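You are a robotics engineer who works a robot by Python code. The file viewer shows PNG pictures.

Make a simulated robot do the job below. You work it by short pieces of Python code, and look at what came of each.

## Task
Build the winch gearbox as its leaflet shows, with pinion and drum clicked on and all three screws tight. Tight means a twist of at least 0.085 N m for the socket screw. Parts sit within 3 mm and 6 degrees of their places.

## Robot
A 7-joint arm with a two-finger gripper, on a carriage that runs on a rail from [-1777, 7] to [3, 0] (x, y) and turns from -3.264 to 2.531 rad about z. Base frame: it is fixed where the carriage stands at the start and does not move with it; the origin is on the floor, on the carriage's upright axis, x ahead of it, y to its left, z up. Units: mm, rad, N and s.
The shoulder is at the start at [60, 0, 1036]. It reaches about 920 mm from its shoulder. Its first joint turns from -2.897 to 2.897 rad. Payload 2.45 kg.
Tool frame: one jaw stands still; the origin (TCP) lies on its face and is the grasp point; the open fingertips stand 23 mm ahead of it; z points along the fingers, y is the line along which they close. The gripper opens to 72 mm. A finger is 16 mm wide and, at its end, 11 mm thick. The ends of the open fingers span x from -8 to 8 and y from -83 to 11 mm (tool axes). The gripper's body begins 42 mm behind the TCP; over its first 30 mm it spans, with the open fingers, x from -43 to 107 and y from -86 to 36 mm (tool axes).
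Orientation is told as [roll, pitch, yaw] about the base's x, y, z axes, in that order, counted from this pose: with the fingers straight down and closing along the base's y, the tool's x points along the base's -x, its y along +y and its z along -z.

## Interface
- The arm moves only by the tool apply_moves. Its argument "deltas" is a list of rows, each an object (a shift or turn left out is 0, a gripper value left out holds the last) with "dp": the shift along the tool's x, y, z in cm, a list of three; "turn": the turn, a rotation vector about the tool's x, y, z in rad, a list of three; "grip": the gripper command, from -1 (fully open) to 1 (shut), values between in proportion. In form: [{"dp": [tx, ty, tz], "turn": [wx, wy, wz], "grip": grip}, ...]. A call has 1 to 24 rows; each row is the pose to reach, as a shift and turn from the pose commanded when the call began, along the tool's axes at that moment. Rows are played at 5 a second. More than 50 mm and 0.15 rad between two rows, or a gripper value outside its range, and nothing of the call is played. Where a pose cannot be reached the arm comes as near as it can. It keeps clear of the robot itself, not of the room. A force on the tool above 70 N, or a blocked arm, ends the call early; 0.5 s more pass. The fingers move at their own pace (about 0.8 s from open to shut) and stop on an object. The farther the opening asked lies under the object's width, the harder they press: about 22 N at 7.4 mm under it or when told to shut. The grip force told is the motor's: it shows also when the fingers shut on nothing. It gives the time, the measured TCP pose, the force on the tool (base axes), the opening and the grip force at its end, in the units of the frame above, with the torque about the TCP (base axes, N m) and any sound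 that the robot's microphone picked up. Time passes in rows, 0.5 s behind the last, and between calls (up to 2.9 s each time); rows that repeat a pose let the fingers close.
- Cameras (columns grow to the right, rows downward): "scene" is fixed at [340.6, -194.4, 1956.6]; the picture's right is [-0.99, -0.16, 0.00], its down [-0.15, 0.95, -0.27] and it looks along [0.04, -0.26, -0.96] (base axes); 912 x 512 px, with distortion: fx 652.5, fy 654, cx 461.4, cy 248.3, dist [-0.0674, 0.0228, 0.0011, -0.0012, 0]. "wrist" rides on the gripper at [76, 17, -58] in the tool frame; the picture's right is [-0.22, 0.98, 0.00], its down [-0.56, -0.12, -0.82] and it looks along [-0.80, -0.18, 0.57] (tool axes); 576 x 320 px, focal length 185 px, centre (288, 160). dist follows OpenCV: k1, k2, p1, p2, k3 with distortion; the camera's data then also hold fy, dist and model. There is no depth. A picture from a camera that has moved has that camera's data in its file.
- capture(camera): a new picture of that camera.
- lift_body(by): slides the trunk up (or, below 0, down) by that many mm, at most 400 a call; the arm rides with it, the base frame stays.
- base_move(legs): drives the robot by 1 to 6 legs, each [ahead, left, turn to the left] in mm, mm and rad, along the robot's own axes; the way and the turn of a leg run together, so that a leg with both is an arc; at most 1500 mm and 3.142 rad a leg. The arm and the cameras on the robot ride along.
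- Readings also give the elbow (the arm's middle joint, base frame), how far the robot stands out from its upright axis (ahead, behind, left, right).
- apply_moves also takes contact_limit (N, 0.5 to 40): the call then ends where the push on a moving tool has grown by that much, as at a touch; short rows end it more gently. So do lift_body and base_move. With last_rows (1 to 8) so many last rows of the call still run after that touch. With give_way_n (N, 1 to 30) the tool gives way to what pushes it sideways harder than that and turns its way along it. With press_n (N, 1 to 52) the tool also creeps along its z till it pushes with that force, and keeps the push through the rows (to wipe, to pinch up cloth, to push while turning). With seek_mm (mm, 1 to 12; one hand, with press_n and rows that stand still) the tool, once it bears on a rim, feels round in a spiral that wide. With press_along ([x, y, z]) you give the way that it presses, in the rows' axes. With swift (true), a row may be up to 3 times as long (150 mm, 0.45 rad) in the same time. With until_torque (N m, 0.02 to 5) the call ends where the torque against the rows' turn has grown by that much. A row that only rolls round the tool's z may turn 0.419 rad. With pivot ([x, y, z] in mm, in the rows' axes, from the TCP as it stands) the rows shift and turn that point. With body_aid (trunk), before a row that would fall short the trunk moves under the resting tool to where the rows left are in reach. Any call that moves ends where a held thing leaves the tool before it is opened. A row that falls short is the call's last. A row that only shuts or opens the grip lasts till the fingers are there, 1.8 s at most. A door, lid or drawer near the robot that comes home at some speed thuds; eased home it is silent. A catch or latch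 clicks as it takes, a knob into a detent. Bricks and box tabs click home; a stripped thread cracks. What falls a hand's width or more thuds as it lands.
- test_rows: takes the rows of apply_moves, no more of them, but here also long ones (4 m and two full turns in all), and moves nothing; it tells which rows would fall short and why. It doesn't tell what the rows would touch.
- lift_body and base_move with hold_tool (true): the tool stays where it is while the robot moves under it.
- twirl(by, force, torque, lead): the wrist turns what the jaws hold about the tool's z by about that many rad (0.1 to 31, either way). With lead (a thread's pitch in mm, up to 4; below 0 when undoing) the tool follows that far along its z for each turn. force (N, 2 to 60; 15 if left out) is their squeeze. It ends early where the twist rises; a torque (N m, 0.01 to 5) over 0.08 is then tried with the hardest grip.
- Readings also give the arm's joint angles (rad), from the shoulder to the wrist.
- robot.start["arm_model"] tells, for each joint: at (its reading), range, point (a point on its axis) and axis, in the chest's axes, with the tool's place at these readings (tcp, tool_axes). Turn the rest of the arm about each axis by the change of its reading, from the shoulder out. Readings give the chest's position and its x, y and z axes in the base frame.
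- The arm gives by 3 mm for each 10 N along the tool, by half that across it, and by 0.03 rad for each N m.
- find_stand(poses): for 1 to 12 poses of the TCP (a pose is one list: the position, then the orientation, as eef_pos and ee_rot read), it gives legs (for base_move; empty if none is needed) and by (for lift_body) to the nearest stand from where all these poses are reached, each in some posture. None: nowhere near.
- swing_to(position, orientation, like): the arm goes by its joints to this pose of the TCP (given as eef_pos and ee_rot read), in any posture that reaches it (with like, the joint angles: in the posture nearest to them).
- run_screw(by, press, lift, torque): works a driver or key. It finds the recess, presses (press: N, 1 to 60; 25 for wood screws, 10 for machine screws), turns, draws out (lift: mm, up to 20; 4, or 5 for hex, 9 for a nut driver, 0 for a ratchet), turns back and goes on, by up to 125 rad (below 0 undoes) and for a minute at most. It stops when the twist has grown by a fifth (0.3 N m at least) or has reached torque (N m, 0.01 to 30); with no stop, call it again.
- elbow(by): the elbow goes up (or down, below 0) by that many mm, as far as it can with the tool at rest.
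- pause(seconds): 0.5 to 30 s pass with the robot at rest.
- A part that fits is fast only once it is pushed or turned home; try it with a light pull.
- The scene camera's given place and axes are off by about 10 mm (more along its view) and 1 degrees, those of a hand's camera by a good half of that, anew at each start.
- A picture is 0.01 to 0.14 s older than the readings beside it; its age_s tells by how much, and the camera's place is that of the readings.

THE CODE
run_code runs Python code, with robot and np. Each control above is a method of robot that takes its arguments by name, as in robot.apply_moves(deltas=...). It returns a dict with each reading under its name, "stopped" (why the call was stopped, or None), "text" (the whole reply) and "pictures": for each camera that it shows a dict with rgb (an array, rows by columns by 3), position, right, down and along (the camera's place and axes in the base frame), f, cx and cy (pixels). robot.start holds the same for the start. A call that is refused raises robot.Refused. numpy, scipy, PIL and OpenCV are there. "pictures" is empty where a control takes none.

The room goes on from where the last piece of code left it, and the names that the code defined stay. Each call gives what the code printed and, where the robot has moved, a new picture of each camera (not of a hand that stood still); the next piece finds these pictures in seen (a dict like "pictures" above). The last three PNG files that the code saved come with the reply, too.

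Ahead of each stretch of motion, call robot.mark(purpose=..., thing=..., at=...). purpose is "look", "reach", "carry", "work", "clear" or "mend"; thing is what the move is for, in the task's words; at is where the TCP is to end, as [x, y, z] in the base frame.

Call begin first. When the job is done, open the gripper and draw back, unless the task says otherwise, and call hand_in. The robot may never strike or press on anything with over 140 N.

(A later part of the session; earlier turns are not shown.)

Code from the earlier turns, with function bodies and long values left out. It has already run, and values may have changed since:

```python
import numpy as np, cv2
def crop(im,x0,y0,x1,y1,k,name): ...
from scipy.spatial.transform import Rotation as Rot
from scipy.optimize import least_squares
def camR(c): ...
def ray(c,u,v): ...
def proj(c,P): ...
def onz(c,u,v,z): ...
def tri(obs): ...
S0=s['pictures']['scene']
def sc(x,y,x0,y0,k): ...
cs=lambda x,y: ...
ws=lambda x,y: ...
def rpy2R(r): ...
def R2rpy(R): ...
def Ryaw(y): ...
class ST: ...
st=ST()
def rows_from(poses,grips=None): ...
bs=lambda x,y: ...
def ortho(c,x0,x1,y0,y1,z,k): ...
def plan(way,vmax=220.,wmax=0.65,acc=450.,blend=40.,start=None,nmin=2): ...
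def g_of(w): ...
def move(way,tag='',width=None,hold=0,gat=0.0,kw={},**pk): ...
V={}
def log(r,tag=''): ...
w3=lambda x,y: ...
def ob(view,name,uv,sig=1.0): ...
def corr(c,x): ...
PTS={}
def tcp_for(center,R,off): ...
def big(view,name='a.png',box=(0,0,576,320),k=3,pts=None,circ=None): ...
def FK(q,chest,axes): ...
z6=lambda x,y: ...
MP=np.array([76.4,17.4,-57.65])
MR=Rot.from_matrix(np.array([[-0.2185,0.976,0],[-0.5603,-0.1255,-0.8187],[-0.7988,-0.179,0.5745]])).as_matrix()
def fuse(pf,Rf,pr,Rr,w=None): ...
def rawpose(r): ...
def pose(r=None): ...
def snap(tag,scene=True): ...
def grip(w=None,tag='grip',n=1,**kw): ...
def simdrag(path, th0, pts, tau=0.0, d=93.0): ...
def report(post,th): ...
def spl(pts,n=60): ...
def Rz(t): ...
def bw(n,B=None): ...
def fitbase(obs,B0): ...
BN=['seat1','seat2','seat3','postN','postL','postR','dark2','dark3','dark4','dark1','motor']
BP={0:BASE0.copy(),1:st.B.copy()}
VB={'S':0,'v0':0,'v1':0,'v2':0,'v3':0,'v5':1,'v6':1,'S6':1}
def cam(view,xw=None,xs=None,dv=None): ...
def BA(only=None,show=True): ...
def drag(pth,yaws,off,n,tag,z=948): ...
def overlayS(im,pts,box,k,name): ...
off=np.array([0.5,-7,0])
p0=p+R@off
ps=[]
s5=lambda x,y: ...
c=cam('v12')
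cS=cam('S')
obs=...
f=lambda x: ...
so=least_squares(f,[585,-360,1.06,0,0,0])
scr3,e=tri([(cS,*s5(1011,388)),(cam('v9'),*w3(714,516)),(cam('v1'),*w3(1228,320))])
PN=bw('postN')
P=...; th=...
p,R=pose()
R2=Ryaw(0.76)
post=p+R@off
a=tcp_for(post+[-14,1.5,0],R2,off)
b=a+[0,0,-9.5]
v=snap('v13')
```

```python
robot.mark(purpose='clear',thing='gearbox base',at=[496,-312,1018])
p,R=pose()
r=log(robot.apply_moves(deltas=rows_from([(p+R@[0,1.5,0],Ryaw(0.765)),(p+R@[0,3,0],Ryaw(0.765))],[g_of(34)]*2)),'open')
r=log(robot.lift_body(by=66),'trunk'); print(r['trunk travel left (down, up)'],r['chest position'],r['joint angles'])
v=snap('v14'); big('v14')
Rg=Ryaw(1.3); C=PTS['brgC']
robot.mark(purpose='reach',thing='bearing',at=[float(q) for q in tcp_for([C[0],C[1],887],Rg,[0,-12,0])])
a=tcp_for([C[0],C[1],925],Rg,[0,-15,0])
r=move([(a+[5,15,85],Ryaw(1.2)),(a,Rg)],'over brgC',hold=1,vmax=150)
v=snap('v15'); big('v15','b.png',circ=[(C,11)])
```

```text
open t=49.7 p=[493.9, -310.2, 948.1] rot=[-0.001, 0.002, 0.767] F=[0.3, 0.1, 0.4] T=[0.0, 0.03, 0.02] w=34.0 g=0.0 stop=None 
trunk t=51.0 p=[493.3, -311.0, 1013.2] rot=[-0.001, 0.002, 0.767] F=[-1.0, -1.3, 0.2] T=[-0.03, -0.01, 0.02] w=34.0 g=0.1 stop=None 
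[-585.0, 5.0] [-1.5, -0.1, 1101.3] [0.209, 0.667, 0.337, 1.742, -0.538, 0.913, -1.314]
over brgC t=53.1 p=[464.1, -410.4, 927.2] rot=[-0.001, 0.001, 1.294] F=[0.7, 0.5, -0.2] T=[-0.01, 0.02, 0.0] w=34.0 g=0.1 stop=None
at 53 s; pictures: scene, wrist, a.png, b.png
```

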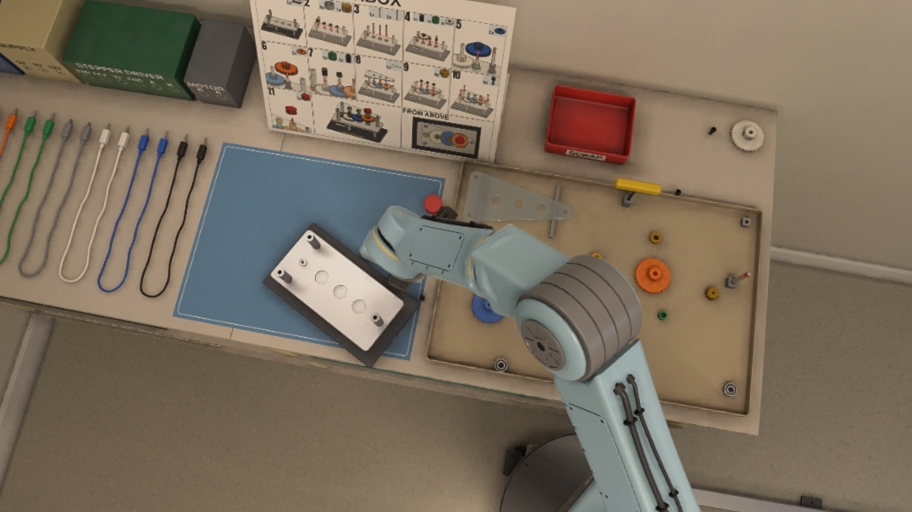

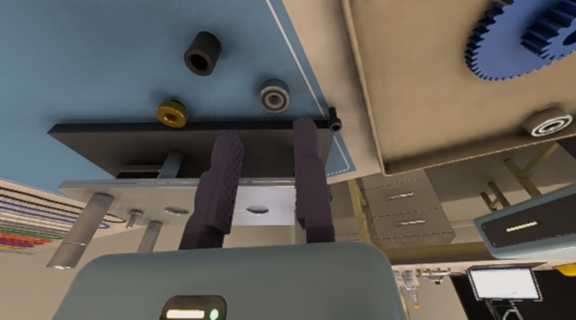

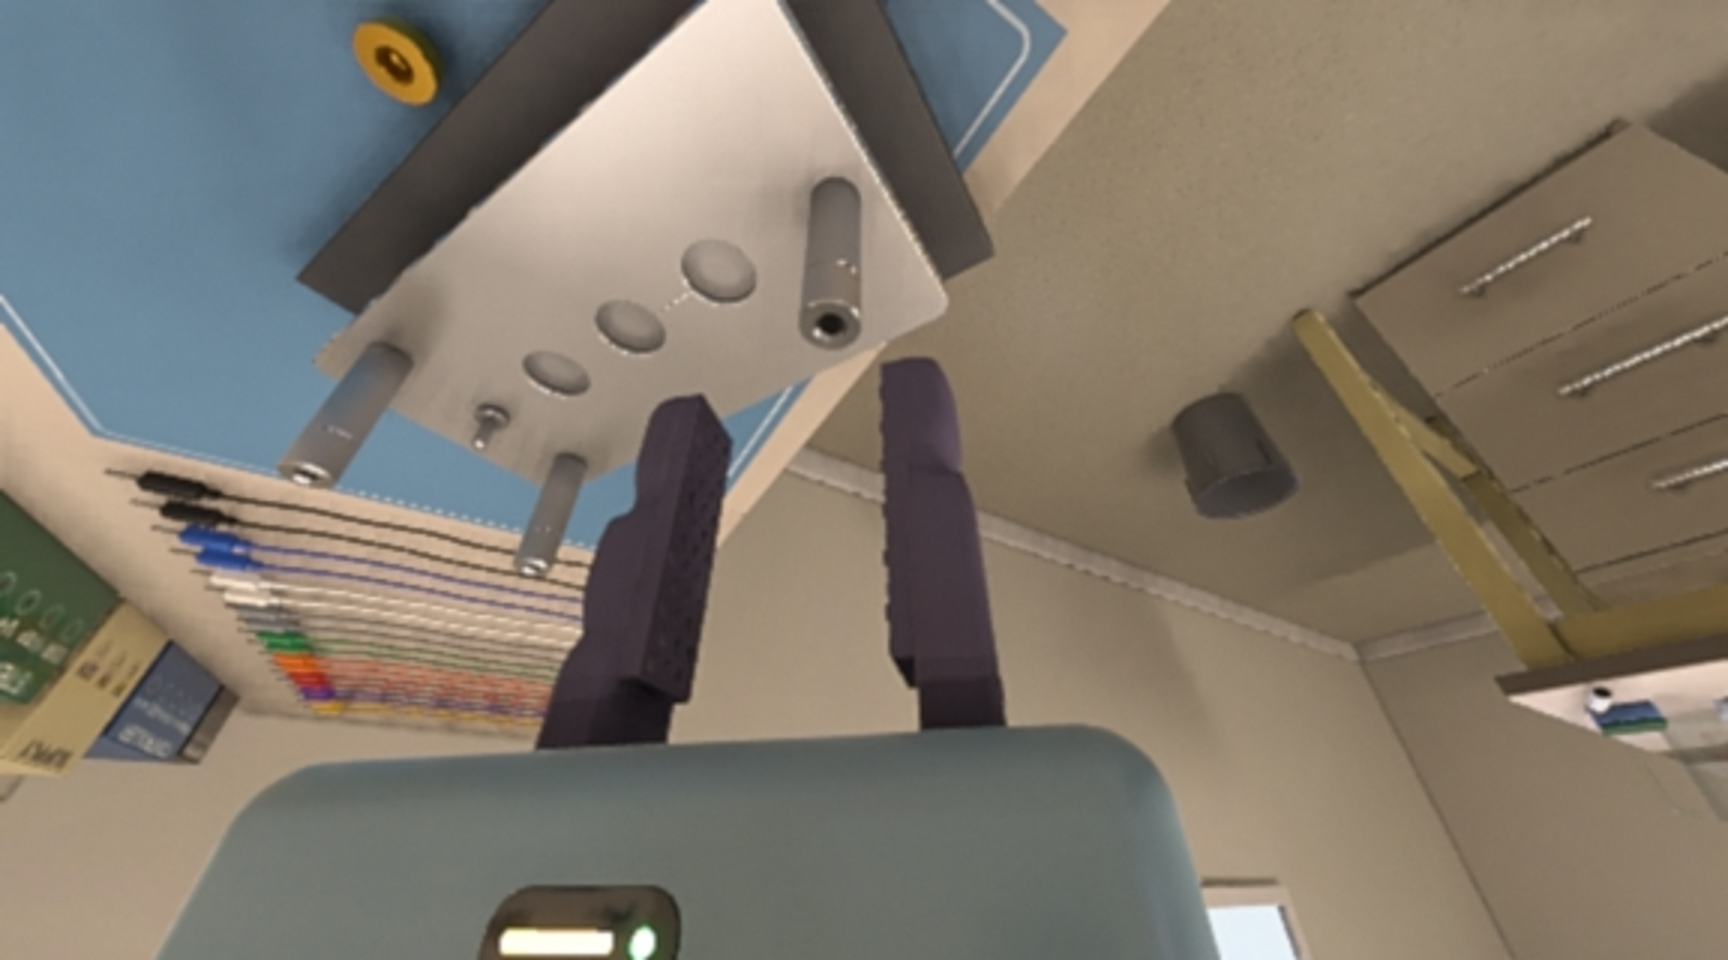

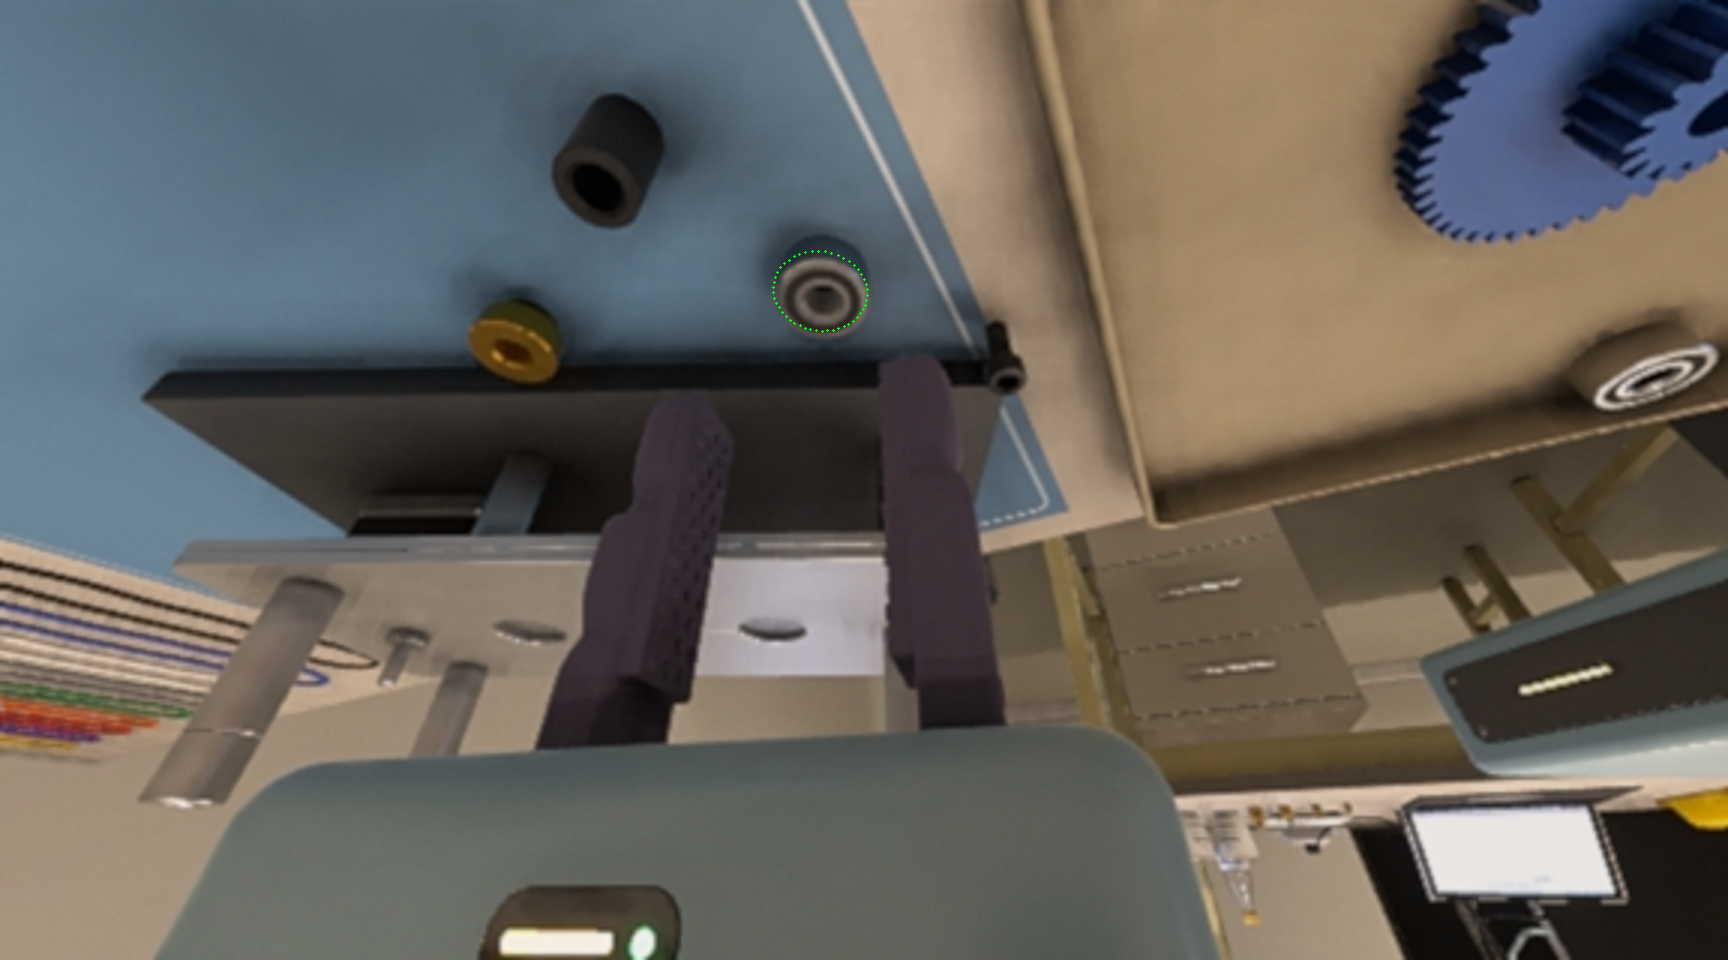

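```python
rows=[]
for k,v in V.items():
    if 'r' not in v: continue
    r_=v['r']; w=v['w']; pf,Rf=FK(r_['joint angles'],r_['chest position'],r_['chest axes'])
    hz=-0.579; pc,Rc=FK(r_['joint angles'],[-0.1,-0.5,r_['chest position'][2]],Rz(hz).T)
    Rw=camR(w).T@MR; pw=w['position']-Rw@MP; pr,Rr=rawpose(r_)
    print(k,r_['chest position'],np.array(r_['chest axes'])[0],np.array(r_['chest axes'])[2],r_['robot x, y, heading'],'r-f',(pr-pf).round(1),'w-f',(pw-pf).round(1),'f-c',(pf-pc).round(1))
    rows.append((pr-pf,pw-pf,pr-pw,Rot.from_matrix(Rr@Rf.T).as_rotvec()*1000,Rot.from_matrix(Rw@Rf.T).as_rotvec()*1000,Rot.from_matrix(Rr@Rw.T).as_rotvec()*1000))
rows=np.array(rows); print(rows.mean(0)); va=rows.var(0); print(np.sqrt(va))
big('v15','a.png',(140,20,360,140),7)
big('v14','b.png',(90,60,300,170),7)
crop(V['v15']['s']['rgb'],250,210,440,380,7,'c.png')
```

```text
v4 [-0.4, -0.7, 1035.6] [ 0.837 -0.547 -0.   ] [-0.    -0.001  1.   ] [0.4, 0.1, -0.577] r-f [-1.3  0.5  1.2] w-f [-0.4  0.9 -1.1] f-c [-0.2  0.2  0. ]
v5 [-0.8, -0.4, 1035.2] [ 0.839 -0.545  0.   ] [-0.  0.  1.] [0.6, 0.1, -0.574] r-f [0.  3.3 1.1] w-f [0.4 2.7 0.6] f-c [0.1 1.9 0.3]
v6 [-0.7, -0.5, 1035.2] [ 0.838 -0.545  0.   ] [-0.  0.  1.] [0.5, 0.1, -0.574] r-f [-0.1  1.   0.2] w-f [-2.   1.6  0.2] f-c [0.2 1.7 0.2]
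v7 [1.3, -0.3, 1035.5] [ 0.838 -0.545 -0.001] [ 0.001 -0.001  1.   ] [0.6, 0.1, -0.574] r-f [-0.4 -1.5 -0.8] w-f [-2.4  0.1  0.6] f-c [ 1.9  1.7 -0.4]
v8 [0.4, -0.1, 1036.2] [ 0.839 -0.545 -0.001] [0.001 0.    1.   ] [0.6, 0.1, -0.574] r-f [ 1.1  0.6 -0.9] w-f [ 0.8 -0.4  0.4] f-c [ 1.   1.9 -0.6]
v9 [-1.4, -0.1, 1035.8] [ 0.837 -0.547 -0.   ] [0. 0. 1.] [-0.7, 2.3, -0.584] r-f [ 1.1 -0.7  0.1] w-f [-1.1  0.8 -0.3] f-c [-1.4  0.2 -0.1]
v10 [-1.5, -0.1, 1035.8] [ 0.837 -0.547  0.   ] [0. 0. 1.] [-0.6, 2.3, -0.584] r-f [0.6 1.2 0.1] w-f [1. 1. 0.] f-c [-1.4  0.3  0. ]
v11 [-0.9, 1.5, 1037.2] [ 0.837 -0.547 -0.001] [ 0.001 -0.     1.   ] [-0.6, 2.3, -0.584] r-f [ 1.3 -0.3 -1.7] w-f [ 1.5 -0.3 -0.1] f-c [-0.9  2.  -0.5]
v12 [-0.9, 1.6, 1037.1] [ 0.837 -0.547 -0.001] [ 0.001 -0.     1.   ] [-0.6, 2.3, -0.584] r-f [ 1.  -1.4 -1.4] w-f [ 0.9 -0.9 -2.3] f-c [-0.9  2.1 -0.4]
v13 [-0.9, -0.6, 1036.9] [ 0.837 -0.547 -0.   ] [ 0. -0.  1.] [-0.7, 2.3, -0.584] r-f [-0.5  0.2  0.5] w-f [ 0.5  0.9 -0.1] f-c [-0.9 -0.2 -0.1]
v14 [-1.5, -0.1, 1101.3] [ 0.837 -0.547  0.   ] [0. 0. 1.] [-0.6, 2.3, -0.584] r-f [-0.4 -0.8  0.9] w-f [ 1.1 -0.2  0.6] f-c [-1.4  0.3  0. ]
v15 [-1.4, -0.2, 1101.3] [ 0.837 -0.547 -0.   ] [ 0. -0.  1.] [-0.7, 2.3, -0.584] r-f [ 1.7 -0.3  0.2] w-f [ 1.3  2.4 -0.1] f-c [-1.4  0.3 -0.1]
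[[ 0.34   0.149 -0.039]
 [ 0.137  0.712 -0.126]
 [ 0.203 -0.563  0.087]
 [ 0.434 -0.03   0.733]
 [-0.004 -0.678  1.09 ]
 [ 0.438  0.648 -0.358]]
[[0.871 1.268 0.928]
 [1.255 1.079 0.785]
 [1.176 0.956 1.047]
 [1.621 0.867 1.252]
 [1.459 0.994 1.006]
 [1.359 0.946 1.047]]
at 53 s; pictures: a.png, b.png, c.png
```

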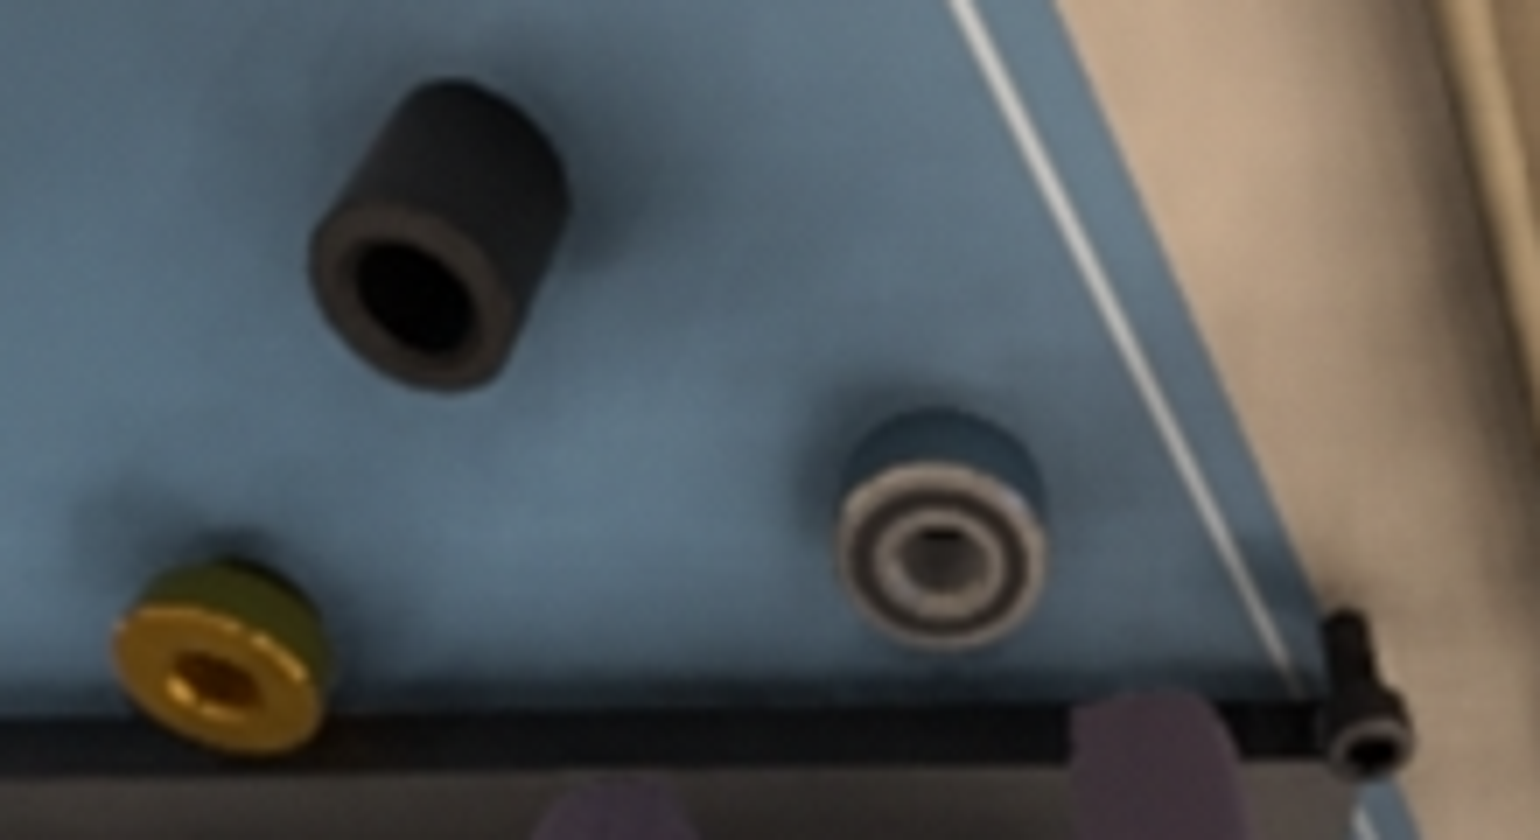

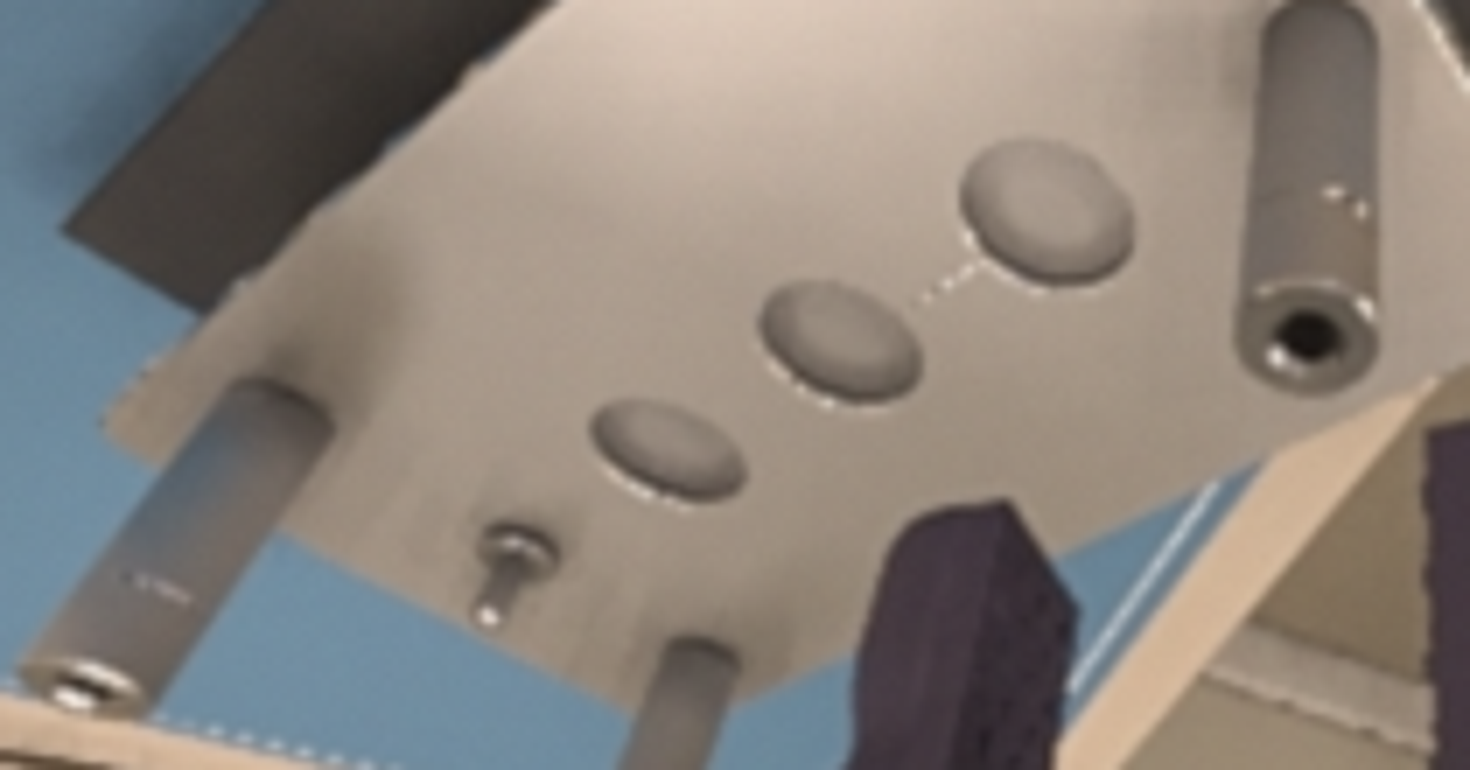

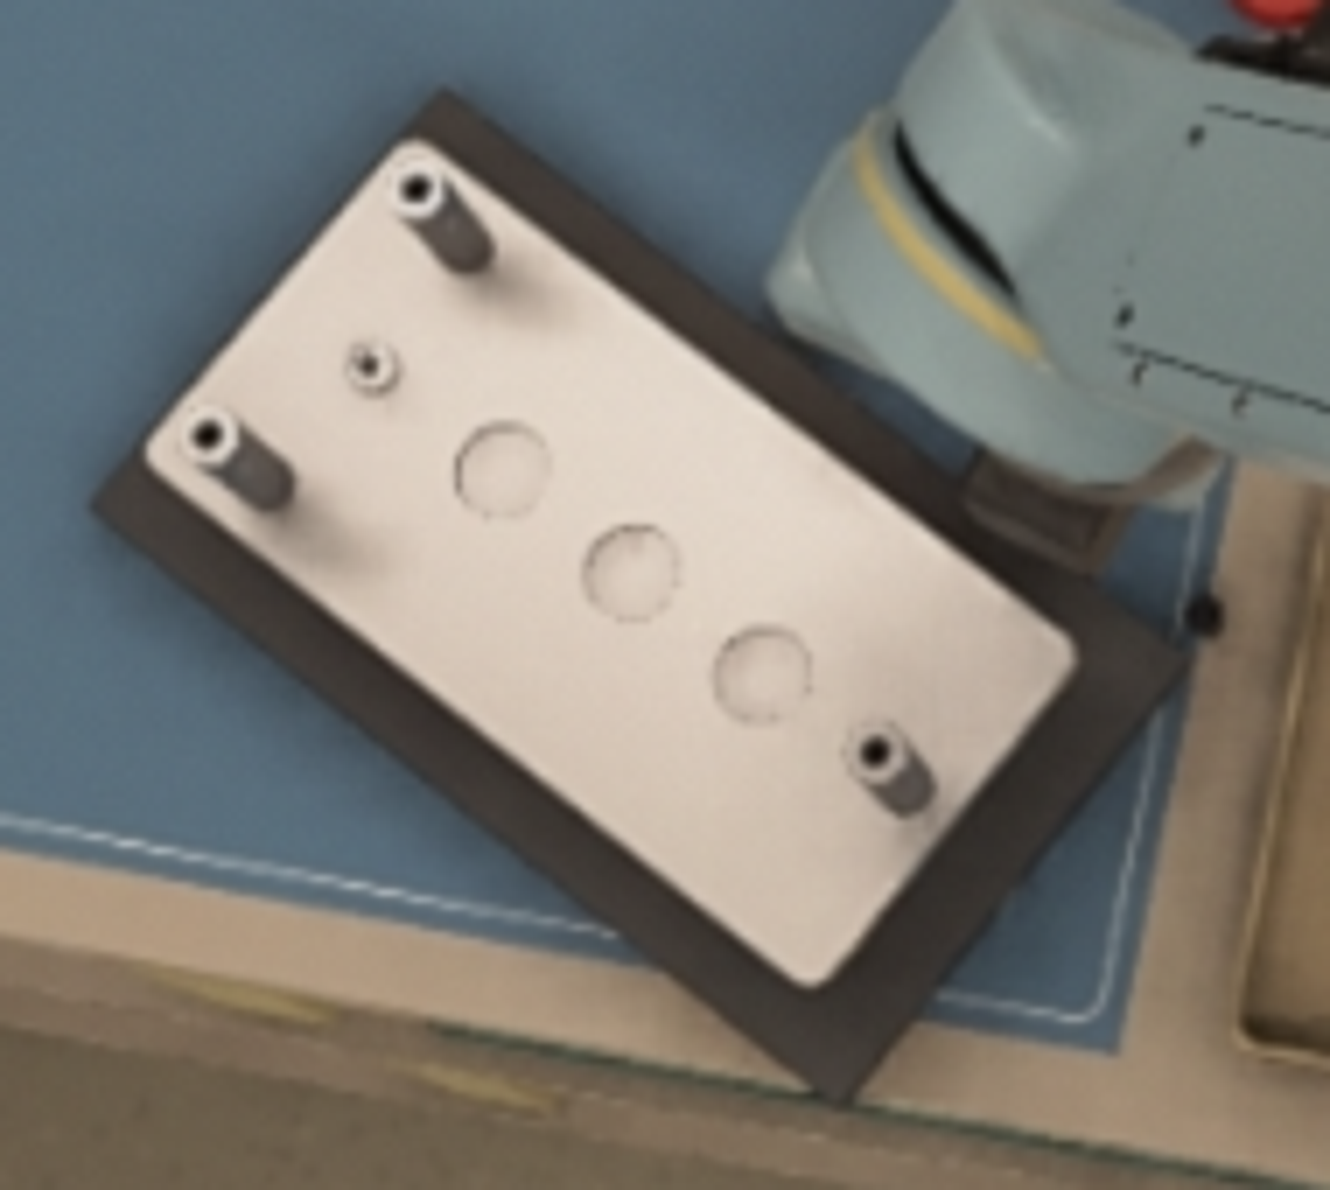

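```python
from scipy.ndimage import map_coordinates, gaussian_filter1d
def fuse(pf,Rf,pr,Rr,w=None):
    Rs=[Rf,Rr]
    if w is not None: Rs.append(camR(w).T@MR)
    R=Rot.from_matrix(np.array(Rs)).mean().as_matrix(); pf=pf+[0.2,0.3,0]
    if w is None: return 0.5*pf+0.5*pr,R
    return (pf+pr+(w['position']-R@MP))/3,R
for k,v in V.items():
    if 'r' in v: v['p'],v['R']=fuse(*FK(v['r']['joint angles'],v['r']['chest position'],v['r']['chest axes']),*rawpose(v['r']),v['w']); v.pop('dv',None)
def img(view): return (S0['rgb'] if view=='S' else V[view[2:]]['s']['rgb']) if view[0]=='S' else V[view]['w']['rgb']
def edges(view,C,rad,win=2.5,pol=0,n=72,arc=None,c=None,ch=None):
    c=c or cam(view); im=img(view).astype(float); a=np.linspace(0,2*np.pi,n,endpoint=False)
    if arc is not None: a=np.linspace(arc[0],arc[1],n)
    D=np.stack([np.cos(a),np.sin(a),0*a],1); uv=proj(c,C+rad*D)
    tg=proj(c,C+rad*np.stack([np.cos(a+.01),np.sin(a+.01),0*a],1))-uv; N=np.stack([tg[:,1],-tg[:,0]],1); N/=np.linalg.norm(N,axis=1)[:,None]
    N*=np.sign(((proj(c,C+(rad+.1)*D)-uv)*N).sum(1))[:,None]
    t=np.arange(-win-1,win+1.01,0.1); X=uv[:,None]+t[None,:,None]*N[:,None]
    pr=np.stack([map_coordinates(im[...,k],[X[...,1],X[...,0]],order=3,mode='nearest') for k in range(3)],-1)
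    g=gaussian_filter1d(pr,3,axis=1,order=1)*10
    sc_=np.linalg.norm(g,axis=2)/1.73 if pol==0 else pol*(g.mean(2) if ch is None else g@np.array(ch))
    sc_[:,np.abs(t)>win]=-1e3; j=sc_.argmax(1); stg=sc_[np.arange(n),j]
    ok=(np.abs(t[j])<win-0.05)&(stg>2)&(uv[:,0]>1)&(uv[:,0]<im.shape[1]-2)&(uv[:,1]>1)&(uv[:,1]<im.shape[0]-2)
    return a[ok],(uv+t[j][:,None]*N)[ok],N[ok],stg[ok]
def fitc(views,C,rad,freez=False,freer=True,wins=(2.5,1.5,1.0),**k):
    if isinstance(views,str): views=[views]
    C=np.array(C,float)
    for win in wins:
        E=[(cam(v),)+edges(v,C,rad,win,**k) for v in views]
        def un(x): return np.array([x[0],x[1],x[2] if freez else C[2]]),(x[3] if freer else rad)
        def f(x):
            c_,r_=un(x); return np.concatenate([((proj(c,c_+r_*np.stack([np.cos(a),np.sin(a),0*a],1))-e)*N).sum(1)*np.minimum(1,sg/15)**.5 for c,a,e,N,sg in E]+[1e-3*(x-np.r_[C,rad])])
        so=least_squares(f,np.r_[C,rad],loss='cauchy',f_scale=0.3); C,rad=un(so.x)
    return C,rad,float(np.median(np.abs(so.fun))),sum(len(e[1]) for e in E)
def intool(view,P):
    v=V[view]; dv=v.get('dv',np.zeros(6)); return (Rot.from_rotvec(dv[3:]).as_matrix()@v['R']).T@(np.array(P)-v['p']-dv[:3])
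za=lambda x,y: sc(x,y,140,20,7); zb=lambda x,y: sc(x,y,90,60,7); zc=lambda x,y: sc(x,y,250,210,7)
BP[2]=np.array([571,-354,1.1]); VB.update({'v14':2,'v15':2,'S_v15':2})
for k,uv in dict(postN=(877,750),postL=(208,434),postR=(416,188),seat1=(503,470),seat2=(632,573),seat3=(763,674),dark1=(91,503),dark2=(443,87),dark3=(1192,660),dark4=(846,1105)).items(): ob('S_v15',k,zc(*uv),0.5)
for k,uv in dict(postN=(1307,337),postR=(82,692),dark2=(61,231)).items(): ob('v14',k,zb(*uv),0.5)
ob('v14','postL',w3(533,567),0.7); ob('v14','dark4',w3(994,254),0.7); ob('v14','bush3',w3(394,62),0.6); ob('v14','mat3',w3(1068,33),0.7); ob('v14','mat1',w3(94,434),0.7)
for k,uv in dict(brgC=(941,557),blk1=(413,297),bush3=(216,680),scr3=(1373,747)).items(): ob('v15',k,za(*uv),0.5)
ob('v15','dark2',w3(143,399),0.7); ob('v15','mat3',w3(1069,511),0.7); ob('v15','postR',w3(181,800),1.0); ob('v15','brgB',w3(1654,377),1.0)
ob('S','brgB',cs(324,1140),0.5); ob('S','scr3',zc(1205,612),0.6); ob('v9','scr3',w3(714,516),0.8); ob('v9','brgB',w3(183,379),1.0); ob('v9','mat3',w3(627,268),0.7); ob('v9','blue',w3(467,549),0.7); ob('v9','sh1',w3(649,697),0.7); ob('v9','sh2',w3(507,701),0.7)
for k,uv in dict(seat1=(668,450),seat2=(840,342),seat3=(1048,213)).items():
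    C,rad,e,n=fitc('v14',onz(cam('v14'),*zb(*uv),915.4),11.8); print(k,C,rad,e,n); ob('v14',k,proj(cam('v14'),C)[0],0.5)
def BAsig(): pass
BA(only=BN+['mat3','brgC','brgB','scr3','blk1','bush3'])
```

```text
seat1 [ 610.89  -375.153  915.4  ] 11.11011005985863 0.09915068114900694 72
seat2 [ 575.142 -356.877  915.4  ] 11.110045400058306 0.09679185753620412 72
seat3 [ 539.481 -338.646  915.4  ] 11.188540593181557 0.10070702980524954 72
w [-4.485 -3.982  1.79   0.001 -0.006 -0.003] [0.186 0.469 0.485 0.001 0.001 0.001]
s [ 6.932  0.546 -4.856  0.014  0.014  0.015] [2.184 2.775 1.138 0.003 0.002 0.001]
f [ 7.732  0.998 22.955] [0.19  0.185 0.501] fing res [-0.2  0.2 -0.7 -0.1  0.  -0.2  0.4 -0.5 -0.1  0.9]
B [ 574.142 -357.88     1.097] [0.349 0.288 0.002]
blk1 [ 494.8 -458.6  881. ] [0.3 0.3 0.7] {'v1': (0.6, -0.2), 'v2': (-0.0, 0.4), 'S': (0.2, 0.2), 'v6': (0.7, 0.1), 'v15': (0.0, -0.0)}
brgB [ 295.6 -290.9  874.3] [0.5 0.5 0.8] {'v15': (-0.2, -0.4), 'S': (-0.1, -0.2), 'v9': (-0.9, 0.1)}
brgC [ 476.9 -412.5  869.3] [0.4 0.4 0.9] {'v1': (0.3, 0.1), 'S': (-0.1, 0.2), 'v6': (0.5, 0.3), 'v15': (0.0, -0.1)}
bush3 [ 552.  -438.7  873.4] [0.4 0.3 0.7] {'v1': (0.1, 0.3), 'v2': (0.2, -0.4), 'S': (0.3, -0.1), 'v14': (-0.0, 0.1), 'v15': (-0.0, -0.0)}
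dark1 [  67.1 -128.9  872.9] [0.4 0.7 0.8] {'v6': (-0.8, 0.2), 'S': (0.3, -0.2), 'S_v15': (-0.1, 0.5)}
dark2 [ -66.8 -129.1  872.8] [0.3 0.5 0.7] {'v1': (-0.3, 1.4), 'v2': (-0.3, 0.9), 'S': (-0.5, -0.1), 'v3': (-0.1, -0.5), 'v5': (-0.1, -0.5), 'S_v15': (-0.0, 0.0), 'v14': (0.3, -0.5), 'v15': (-0.2, 0.1)}
dark3 [-67.7 109.  872.3] [0.3 0.4 0.9] {'v1': (0.8, 0.2), 'v2': (0.2, -0.0), 'S': (-0.3, 0.3), 'v5': (-2.1, 0.2), 'v6': (-0.2, -1.0), 'S_v15': (-0.1, -0.8)}
dark4 [ 67.6 108.8 872.9] [0.3 0.4 0.8] {'v1': (0.0, -0.3), 'v2': (0.2, 0.2), 'S': (-0.0, 0.0), 'v3': (-0.1, -0.4), 'S_v15': (-1.2, 0.0), 'v14': (0.0, 0.1)}
mat3 [ 446.9 -272.5  860.7] [0.3 0.4 0.7] {'v1': (-0.5, -0.3), 'S': (-0.1, 0.5), 'v6': (-0.3, -0.2), 'v14': (-0.4, -0.0), 'v15': (0.2, 0.0), 'v9': (-0.0, 0.3)}
postL [ 36.  -81.9 968. ] [0.2 0.3 0.7] {'v2': (0.2, -0.6), 'S': (0.0, -0.2), 'v3': (0.5, 0.3), 'v6': (0.3, -0.5), 'S_v15': (0.0, 0.1), 'v14': (-0.2, 0.1)}
postN [ -0.   82.9 968. ] [0.  0.3 0.7] {'v1': (-0.2, 0.7), 'v2': (-0.1, -1.2), 'S': (-0.0, 0.2), 'v3': (-0.2, 0.1), 'v5': (0.1, -0.4), 'v6': (-0.1, 0.1), 'S_v15': (-0.0, 0.1), 'v14': (0.1, 0.3)}
postR [-36.  -81.9 968. ] [0.2 0.3 0.7] {'v2': (-0.1, 0.2), 'S': (-0.0, -0.2), 'v3': (-0.2, 0.4), 'v6': (0.3, -0.1), 'S_v15': (-0.0, -0.0), 'v14': (0.2, -0.3), 'v15': (0.5, 1.9)}
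scr3 [ 444.3 -377.4  880.9] [0.3 0.5 0.8] {'v15': (-0.0, -0.0), 'S': (-0.1, 0.2), 'v9': (-0.1, 0.2)}
seat1 [  0.  -40.  915.9] [0.1 0.2 0.7] {'v2': (0.2, -0.6), 'S': (0.2, -0.2), 'v3': (0.1, -0.4), 'v5': (0.3, -0.1), 'v6': (-0.1, 0.5), 'S_v15': (-0.0, -0.1), 'v14': (-0.2, -0.1)}
seat2 [  0.    0.  915.9] [0.  0.  0.7] {'v3': (0.3, -0.1), 'S': (0.2, -0.2), 'v5': (0.5, 0.1), 'v6': (-0.1, 0.6), 'S_v15': (0.1, -0.3), 'v14': (-0.2, -0.1)}
seat3 [  0.   40.  915.9] [0.  0.2 0.7] {'v3': (0.1, 0.2), 'S': (0.1, 0.0), 'v5': (0.4, 0.2), 'v6': (-0.0, 1.0), 'S_v15': (0.3, -0.0), 'v14': (-0.1, -0.1)}
at 53 s; pictures: none, as the robot has not moved
```

```python
import inspect
C=PTS['brgC']
for rad,pol in [(11,0),(9.1,1),(6.9,-1),(4.3,1)]: print('brg',rad,fitc('v15',C,rad,pol=pol,wins=(1.5,1,1)))
def arc_to(view,C,half=1.2,near=True):
    d=cam(view)['position']-C; a=np.arctan2(d[1],d[0])+(0 if near else np.pi); return (a-half,a+half)
def fitz(view,C,rad,z0,arc,pol=0,wins=(3,1.5,1)):
    z=z0
    for win in wins:
        c=cam(view); a,e,N,sg=edges(view,np.array([C[0],C[1],z]),rad,win,pol,40,arc)
        so=least_squares(lambda x:((proj(c,np.array([C[0],C[1],x[0]])+rad*np.stack([np.cos(a),np.sin(a),0*a],1))-e)*N).sum(1),[z],loss='cauchy',f_scale=0.3); z=so.x[0]
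    return z,float(np.median(np.abs(so.fun))),len(a)
Cb,rb,_,_=fitc('v15',C,11); print('bottom',fitz('v15',Cb,rb,860.5,arc_to('v15',Cb)))
Ck,rk,e,n=fitc('v15',PTS['blk1'],7,arc=arc_to('v15',PTS['blk1'],1.6,False)); print('blk',Ck,rk,e,fitc('v15',PTS['blk1'],4.3,pol=1),fitz('v15',PTS['blk1'],7,860.5,arc_to('v15',Ck)))
Cu,ru,e,n=fitc('v15',PTS['bush3'],10); print('bush',Cu,ru,e,fitc('v15',PTS['bush3'],4.3),fitz('v15',Cu,ru,866,arc_to('v15',Cu)))
print('scr',fitc('v15',PTS['scr3'],4.25,wins=(1.5,1,1)))
big('v15','a.png',(140,20,360,140),7,circ=[(Cb,rb),([*Cb[:2],860.7],rb),(Ck,rk),([*Ck[:2],860.7],rk),(Cu,ru),([*Cu[:2],866],ru),([*Cu[:2],860.7],6),(PTS['scr3'],4.25),([*PTS['scr3'][:2],860.7],2.5)])
print(intool('v15',Cb))
```

```text
brg 11 (array([ 476.792, -412.709,  869.334]), np.float64(10.295427003379373), 0.18733259456769752, 63)
brg 9.1 (array([ 477.677, -411.547,  869.334]), np.float64(8.99568247450687), 0.07302847851981152, 72)
brg 6.9 (array([ 477.672, -411.521,  869.334]), np.float64(6.642042696377431), 0.08649256192190102, 72)
brg 4.3 (array([ 477.086, -412.011,  869.334]), np.float64(4.230476614531349), 0.11417176153380465, 72)
bottom (np.float64(860.0316287833042), 0.19758975231952397, 40)
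blk [ 495.158 -458.311  880.994] 7.341232931184109 0.09396653717996795 (array([ 494.756, -458.395,  880.994]), np.float64(4.18364220795241), 0.10034813848857793, 72) (np.float64(860.5354007453298), 0.1499337432415767, 40)
bush [ 552.399 -438.404  873.361] 10.309412107020028 0.12128116769475689 (array([ 551.971, -438.497,  873.361]), np.float64(4.01310737528291), 0.10457835094585893, 72) (np.float64(866.6339311653867), 0.3373115530379436, 37)
scr (array([ 444.791, -376.736,  880.868]), np.float64(4.691444130546186), 0.1476718615832271, 71)
[ -0.57  -13.698  57.723]
at 53 s; pictures: a.png
```

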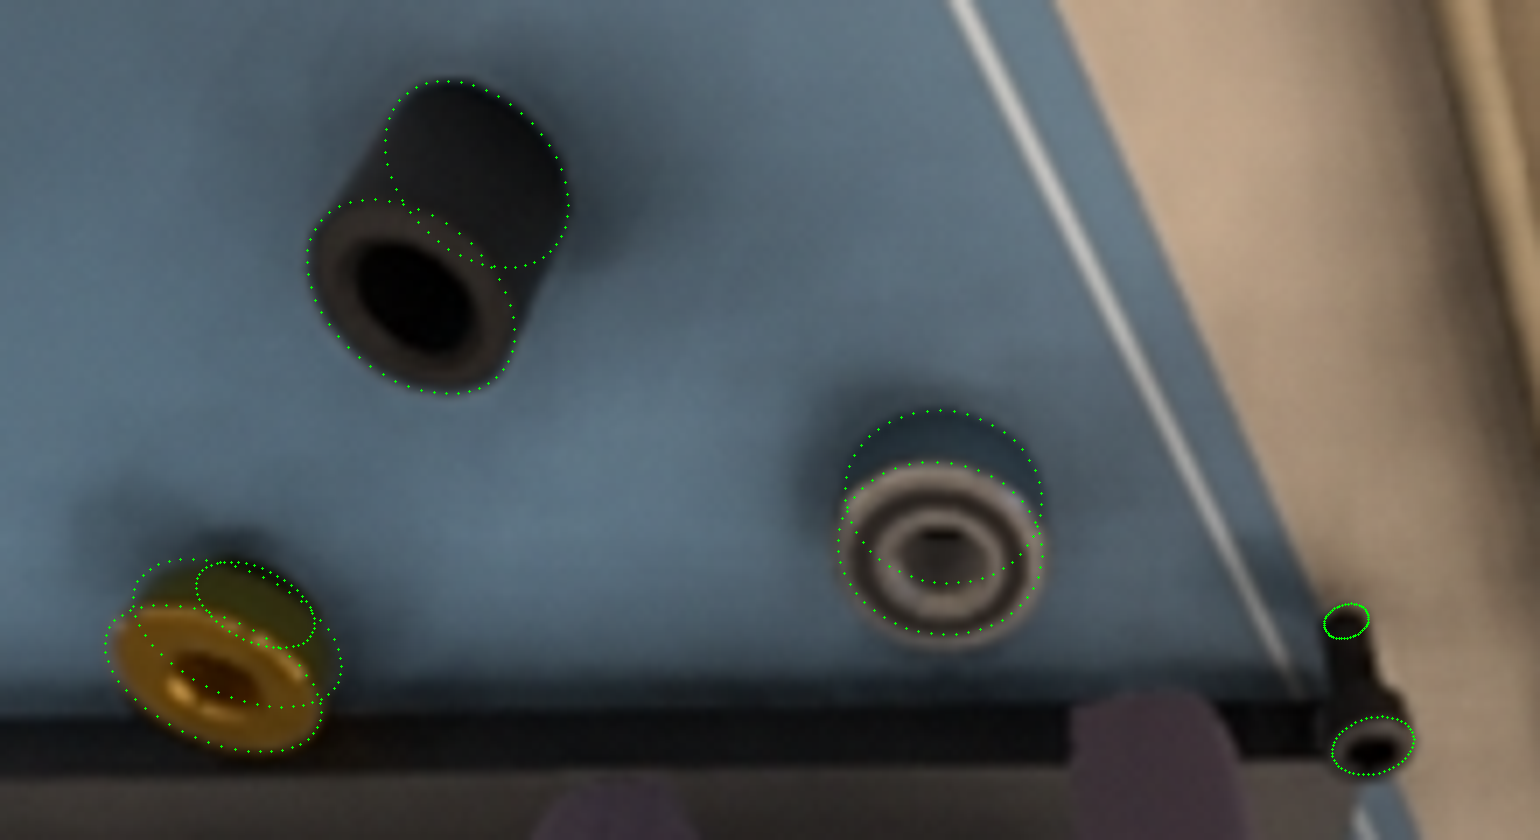

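```python
def vpose(view):
    v=V[view]; dv=v.get('dv',np.zeros(6)); return v['p']+dv[:3],Rot.from_rotvec(dv[3:]).as_matrix()@v['R']
st.view='v15'
_pose0=lambda r: fuse(*FK(r['joint angles'],r['chest position'],r['chest axes']),*rawpose(r))
def pose(r=None):
    if r is None and st.view in V and V[st.view].get('r') is st.r: return vpose(st.view)
    return _pose0(r or st.r)
_snap0=snap
def snap(tag,scene=True):
    v=_snap0(tag,scene); st.view=tag; VB[tag]=max(BP); VB['S_'+tag]=max(BP); return v
def mark(purpose,thing,at): robot.mark(purpose=purpose,thing=thing,at=[float(round(q,1)) for q in at])
Cb=np.array([477.3,-412.0,869.3]); Rg=Ryaw(1.3)
b=tcp_for([Cb[0],Cb[1],888],Rg,[0,-12.3,0])
r=move([(b,Rg)],'down',vmax=70,width=31)
r=grip()
v=snap('g1',False)
S1=bw('seat1'); Rp=Ryaw(1.3)
a=tcp_for([S1[0],S1[1],915.9+8+27.5],Rp,[0,-11,0]); mark('carry','bearing',a-[0,0,12])
p,R=pose()
r=move([(p+[3,-3,75],Rg),(a+[-15,-15,22],Rp),(a,Rp)],'over seat1',hold=1,vmax=150,blend=25)
v=snap('h1')
big('g1','a.png',(190,60,370,200),7); big('h1','b.png',circ=[(bw(n),11.15) for n in ['seat1','seat2','seat3']]+[(bw(n),7) for n in ['postL','postR','postN']]); big('h1','c.png',(190,60,370,200),7,circ=[(S1,11.15)])
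```

```text
down t=54.4 p=[464.9, -408.4, 886.6] rot=[-0.001, 0.003, 1.302] F=[0.1, -0.3, 0.8] T=[0.0, 0.01, 0.0] w=30.4 g=0.1 stop=None 
grip t=55.1 p=[464.9, -408.3, 886.5] rot=[-0.001, 0.003, 1.302] F=[0.2, 0.4, 0.5] T=[-0.02, 0.04, 0.0] w=20.8 g=21.9 stop=None mean force: [-0.33, -0.01, -0.16]
over seat1 t=57.5 p=[600.0, -374.8, 951.5] rot=[-0.002, 0.002, 1.304] F=[0.3, -0.7, -0.5] T=[-0.03, 0.01, -0.01] w=20.8 g=21.8 stop=None
at 57 s; pictures: scene, wrist, a.png, b.png, c.png
```

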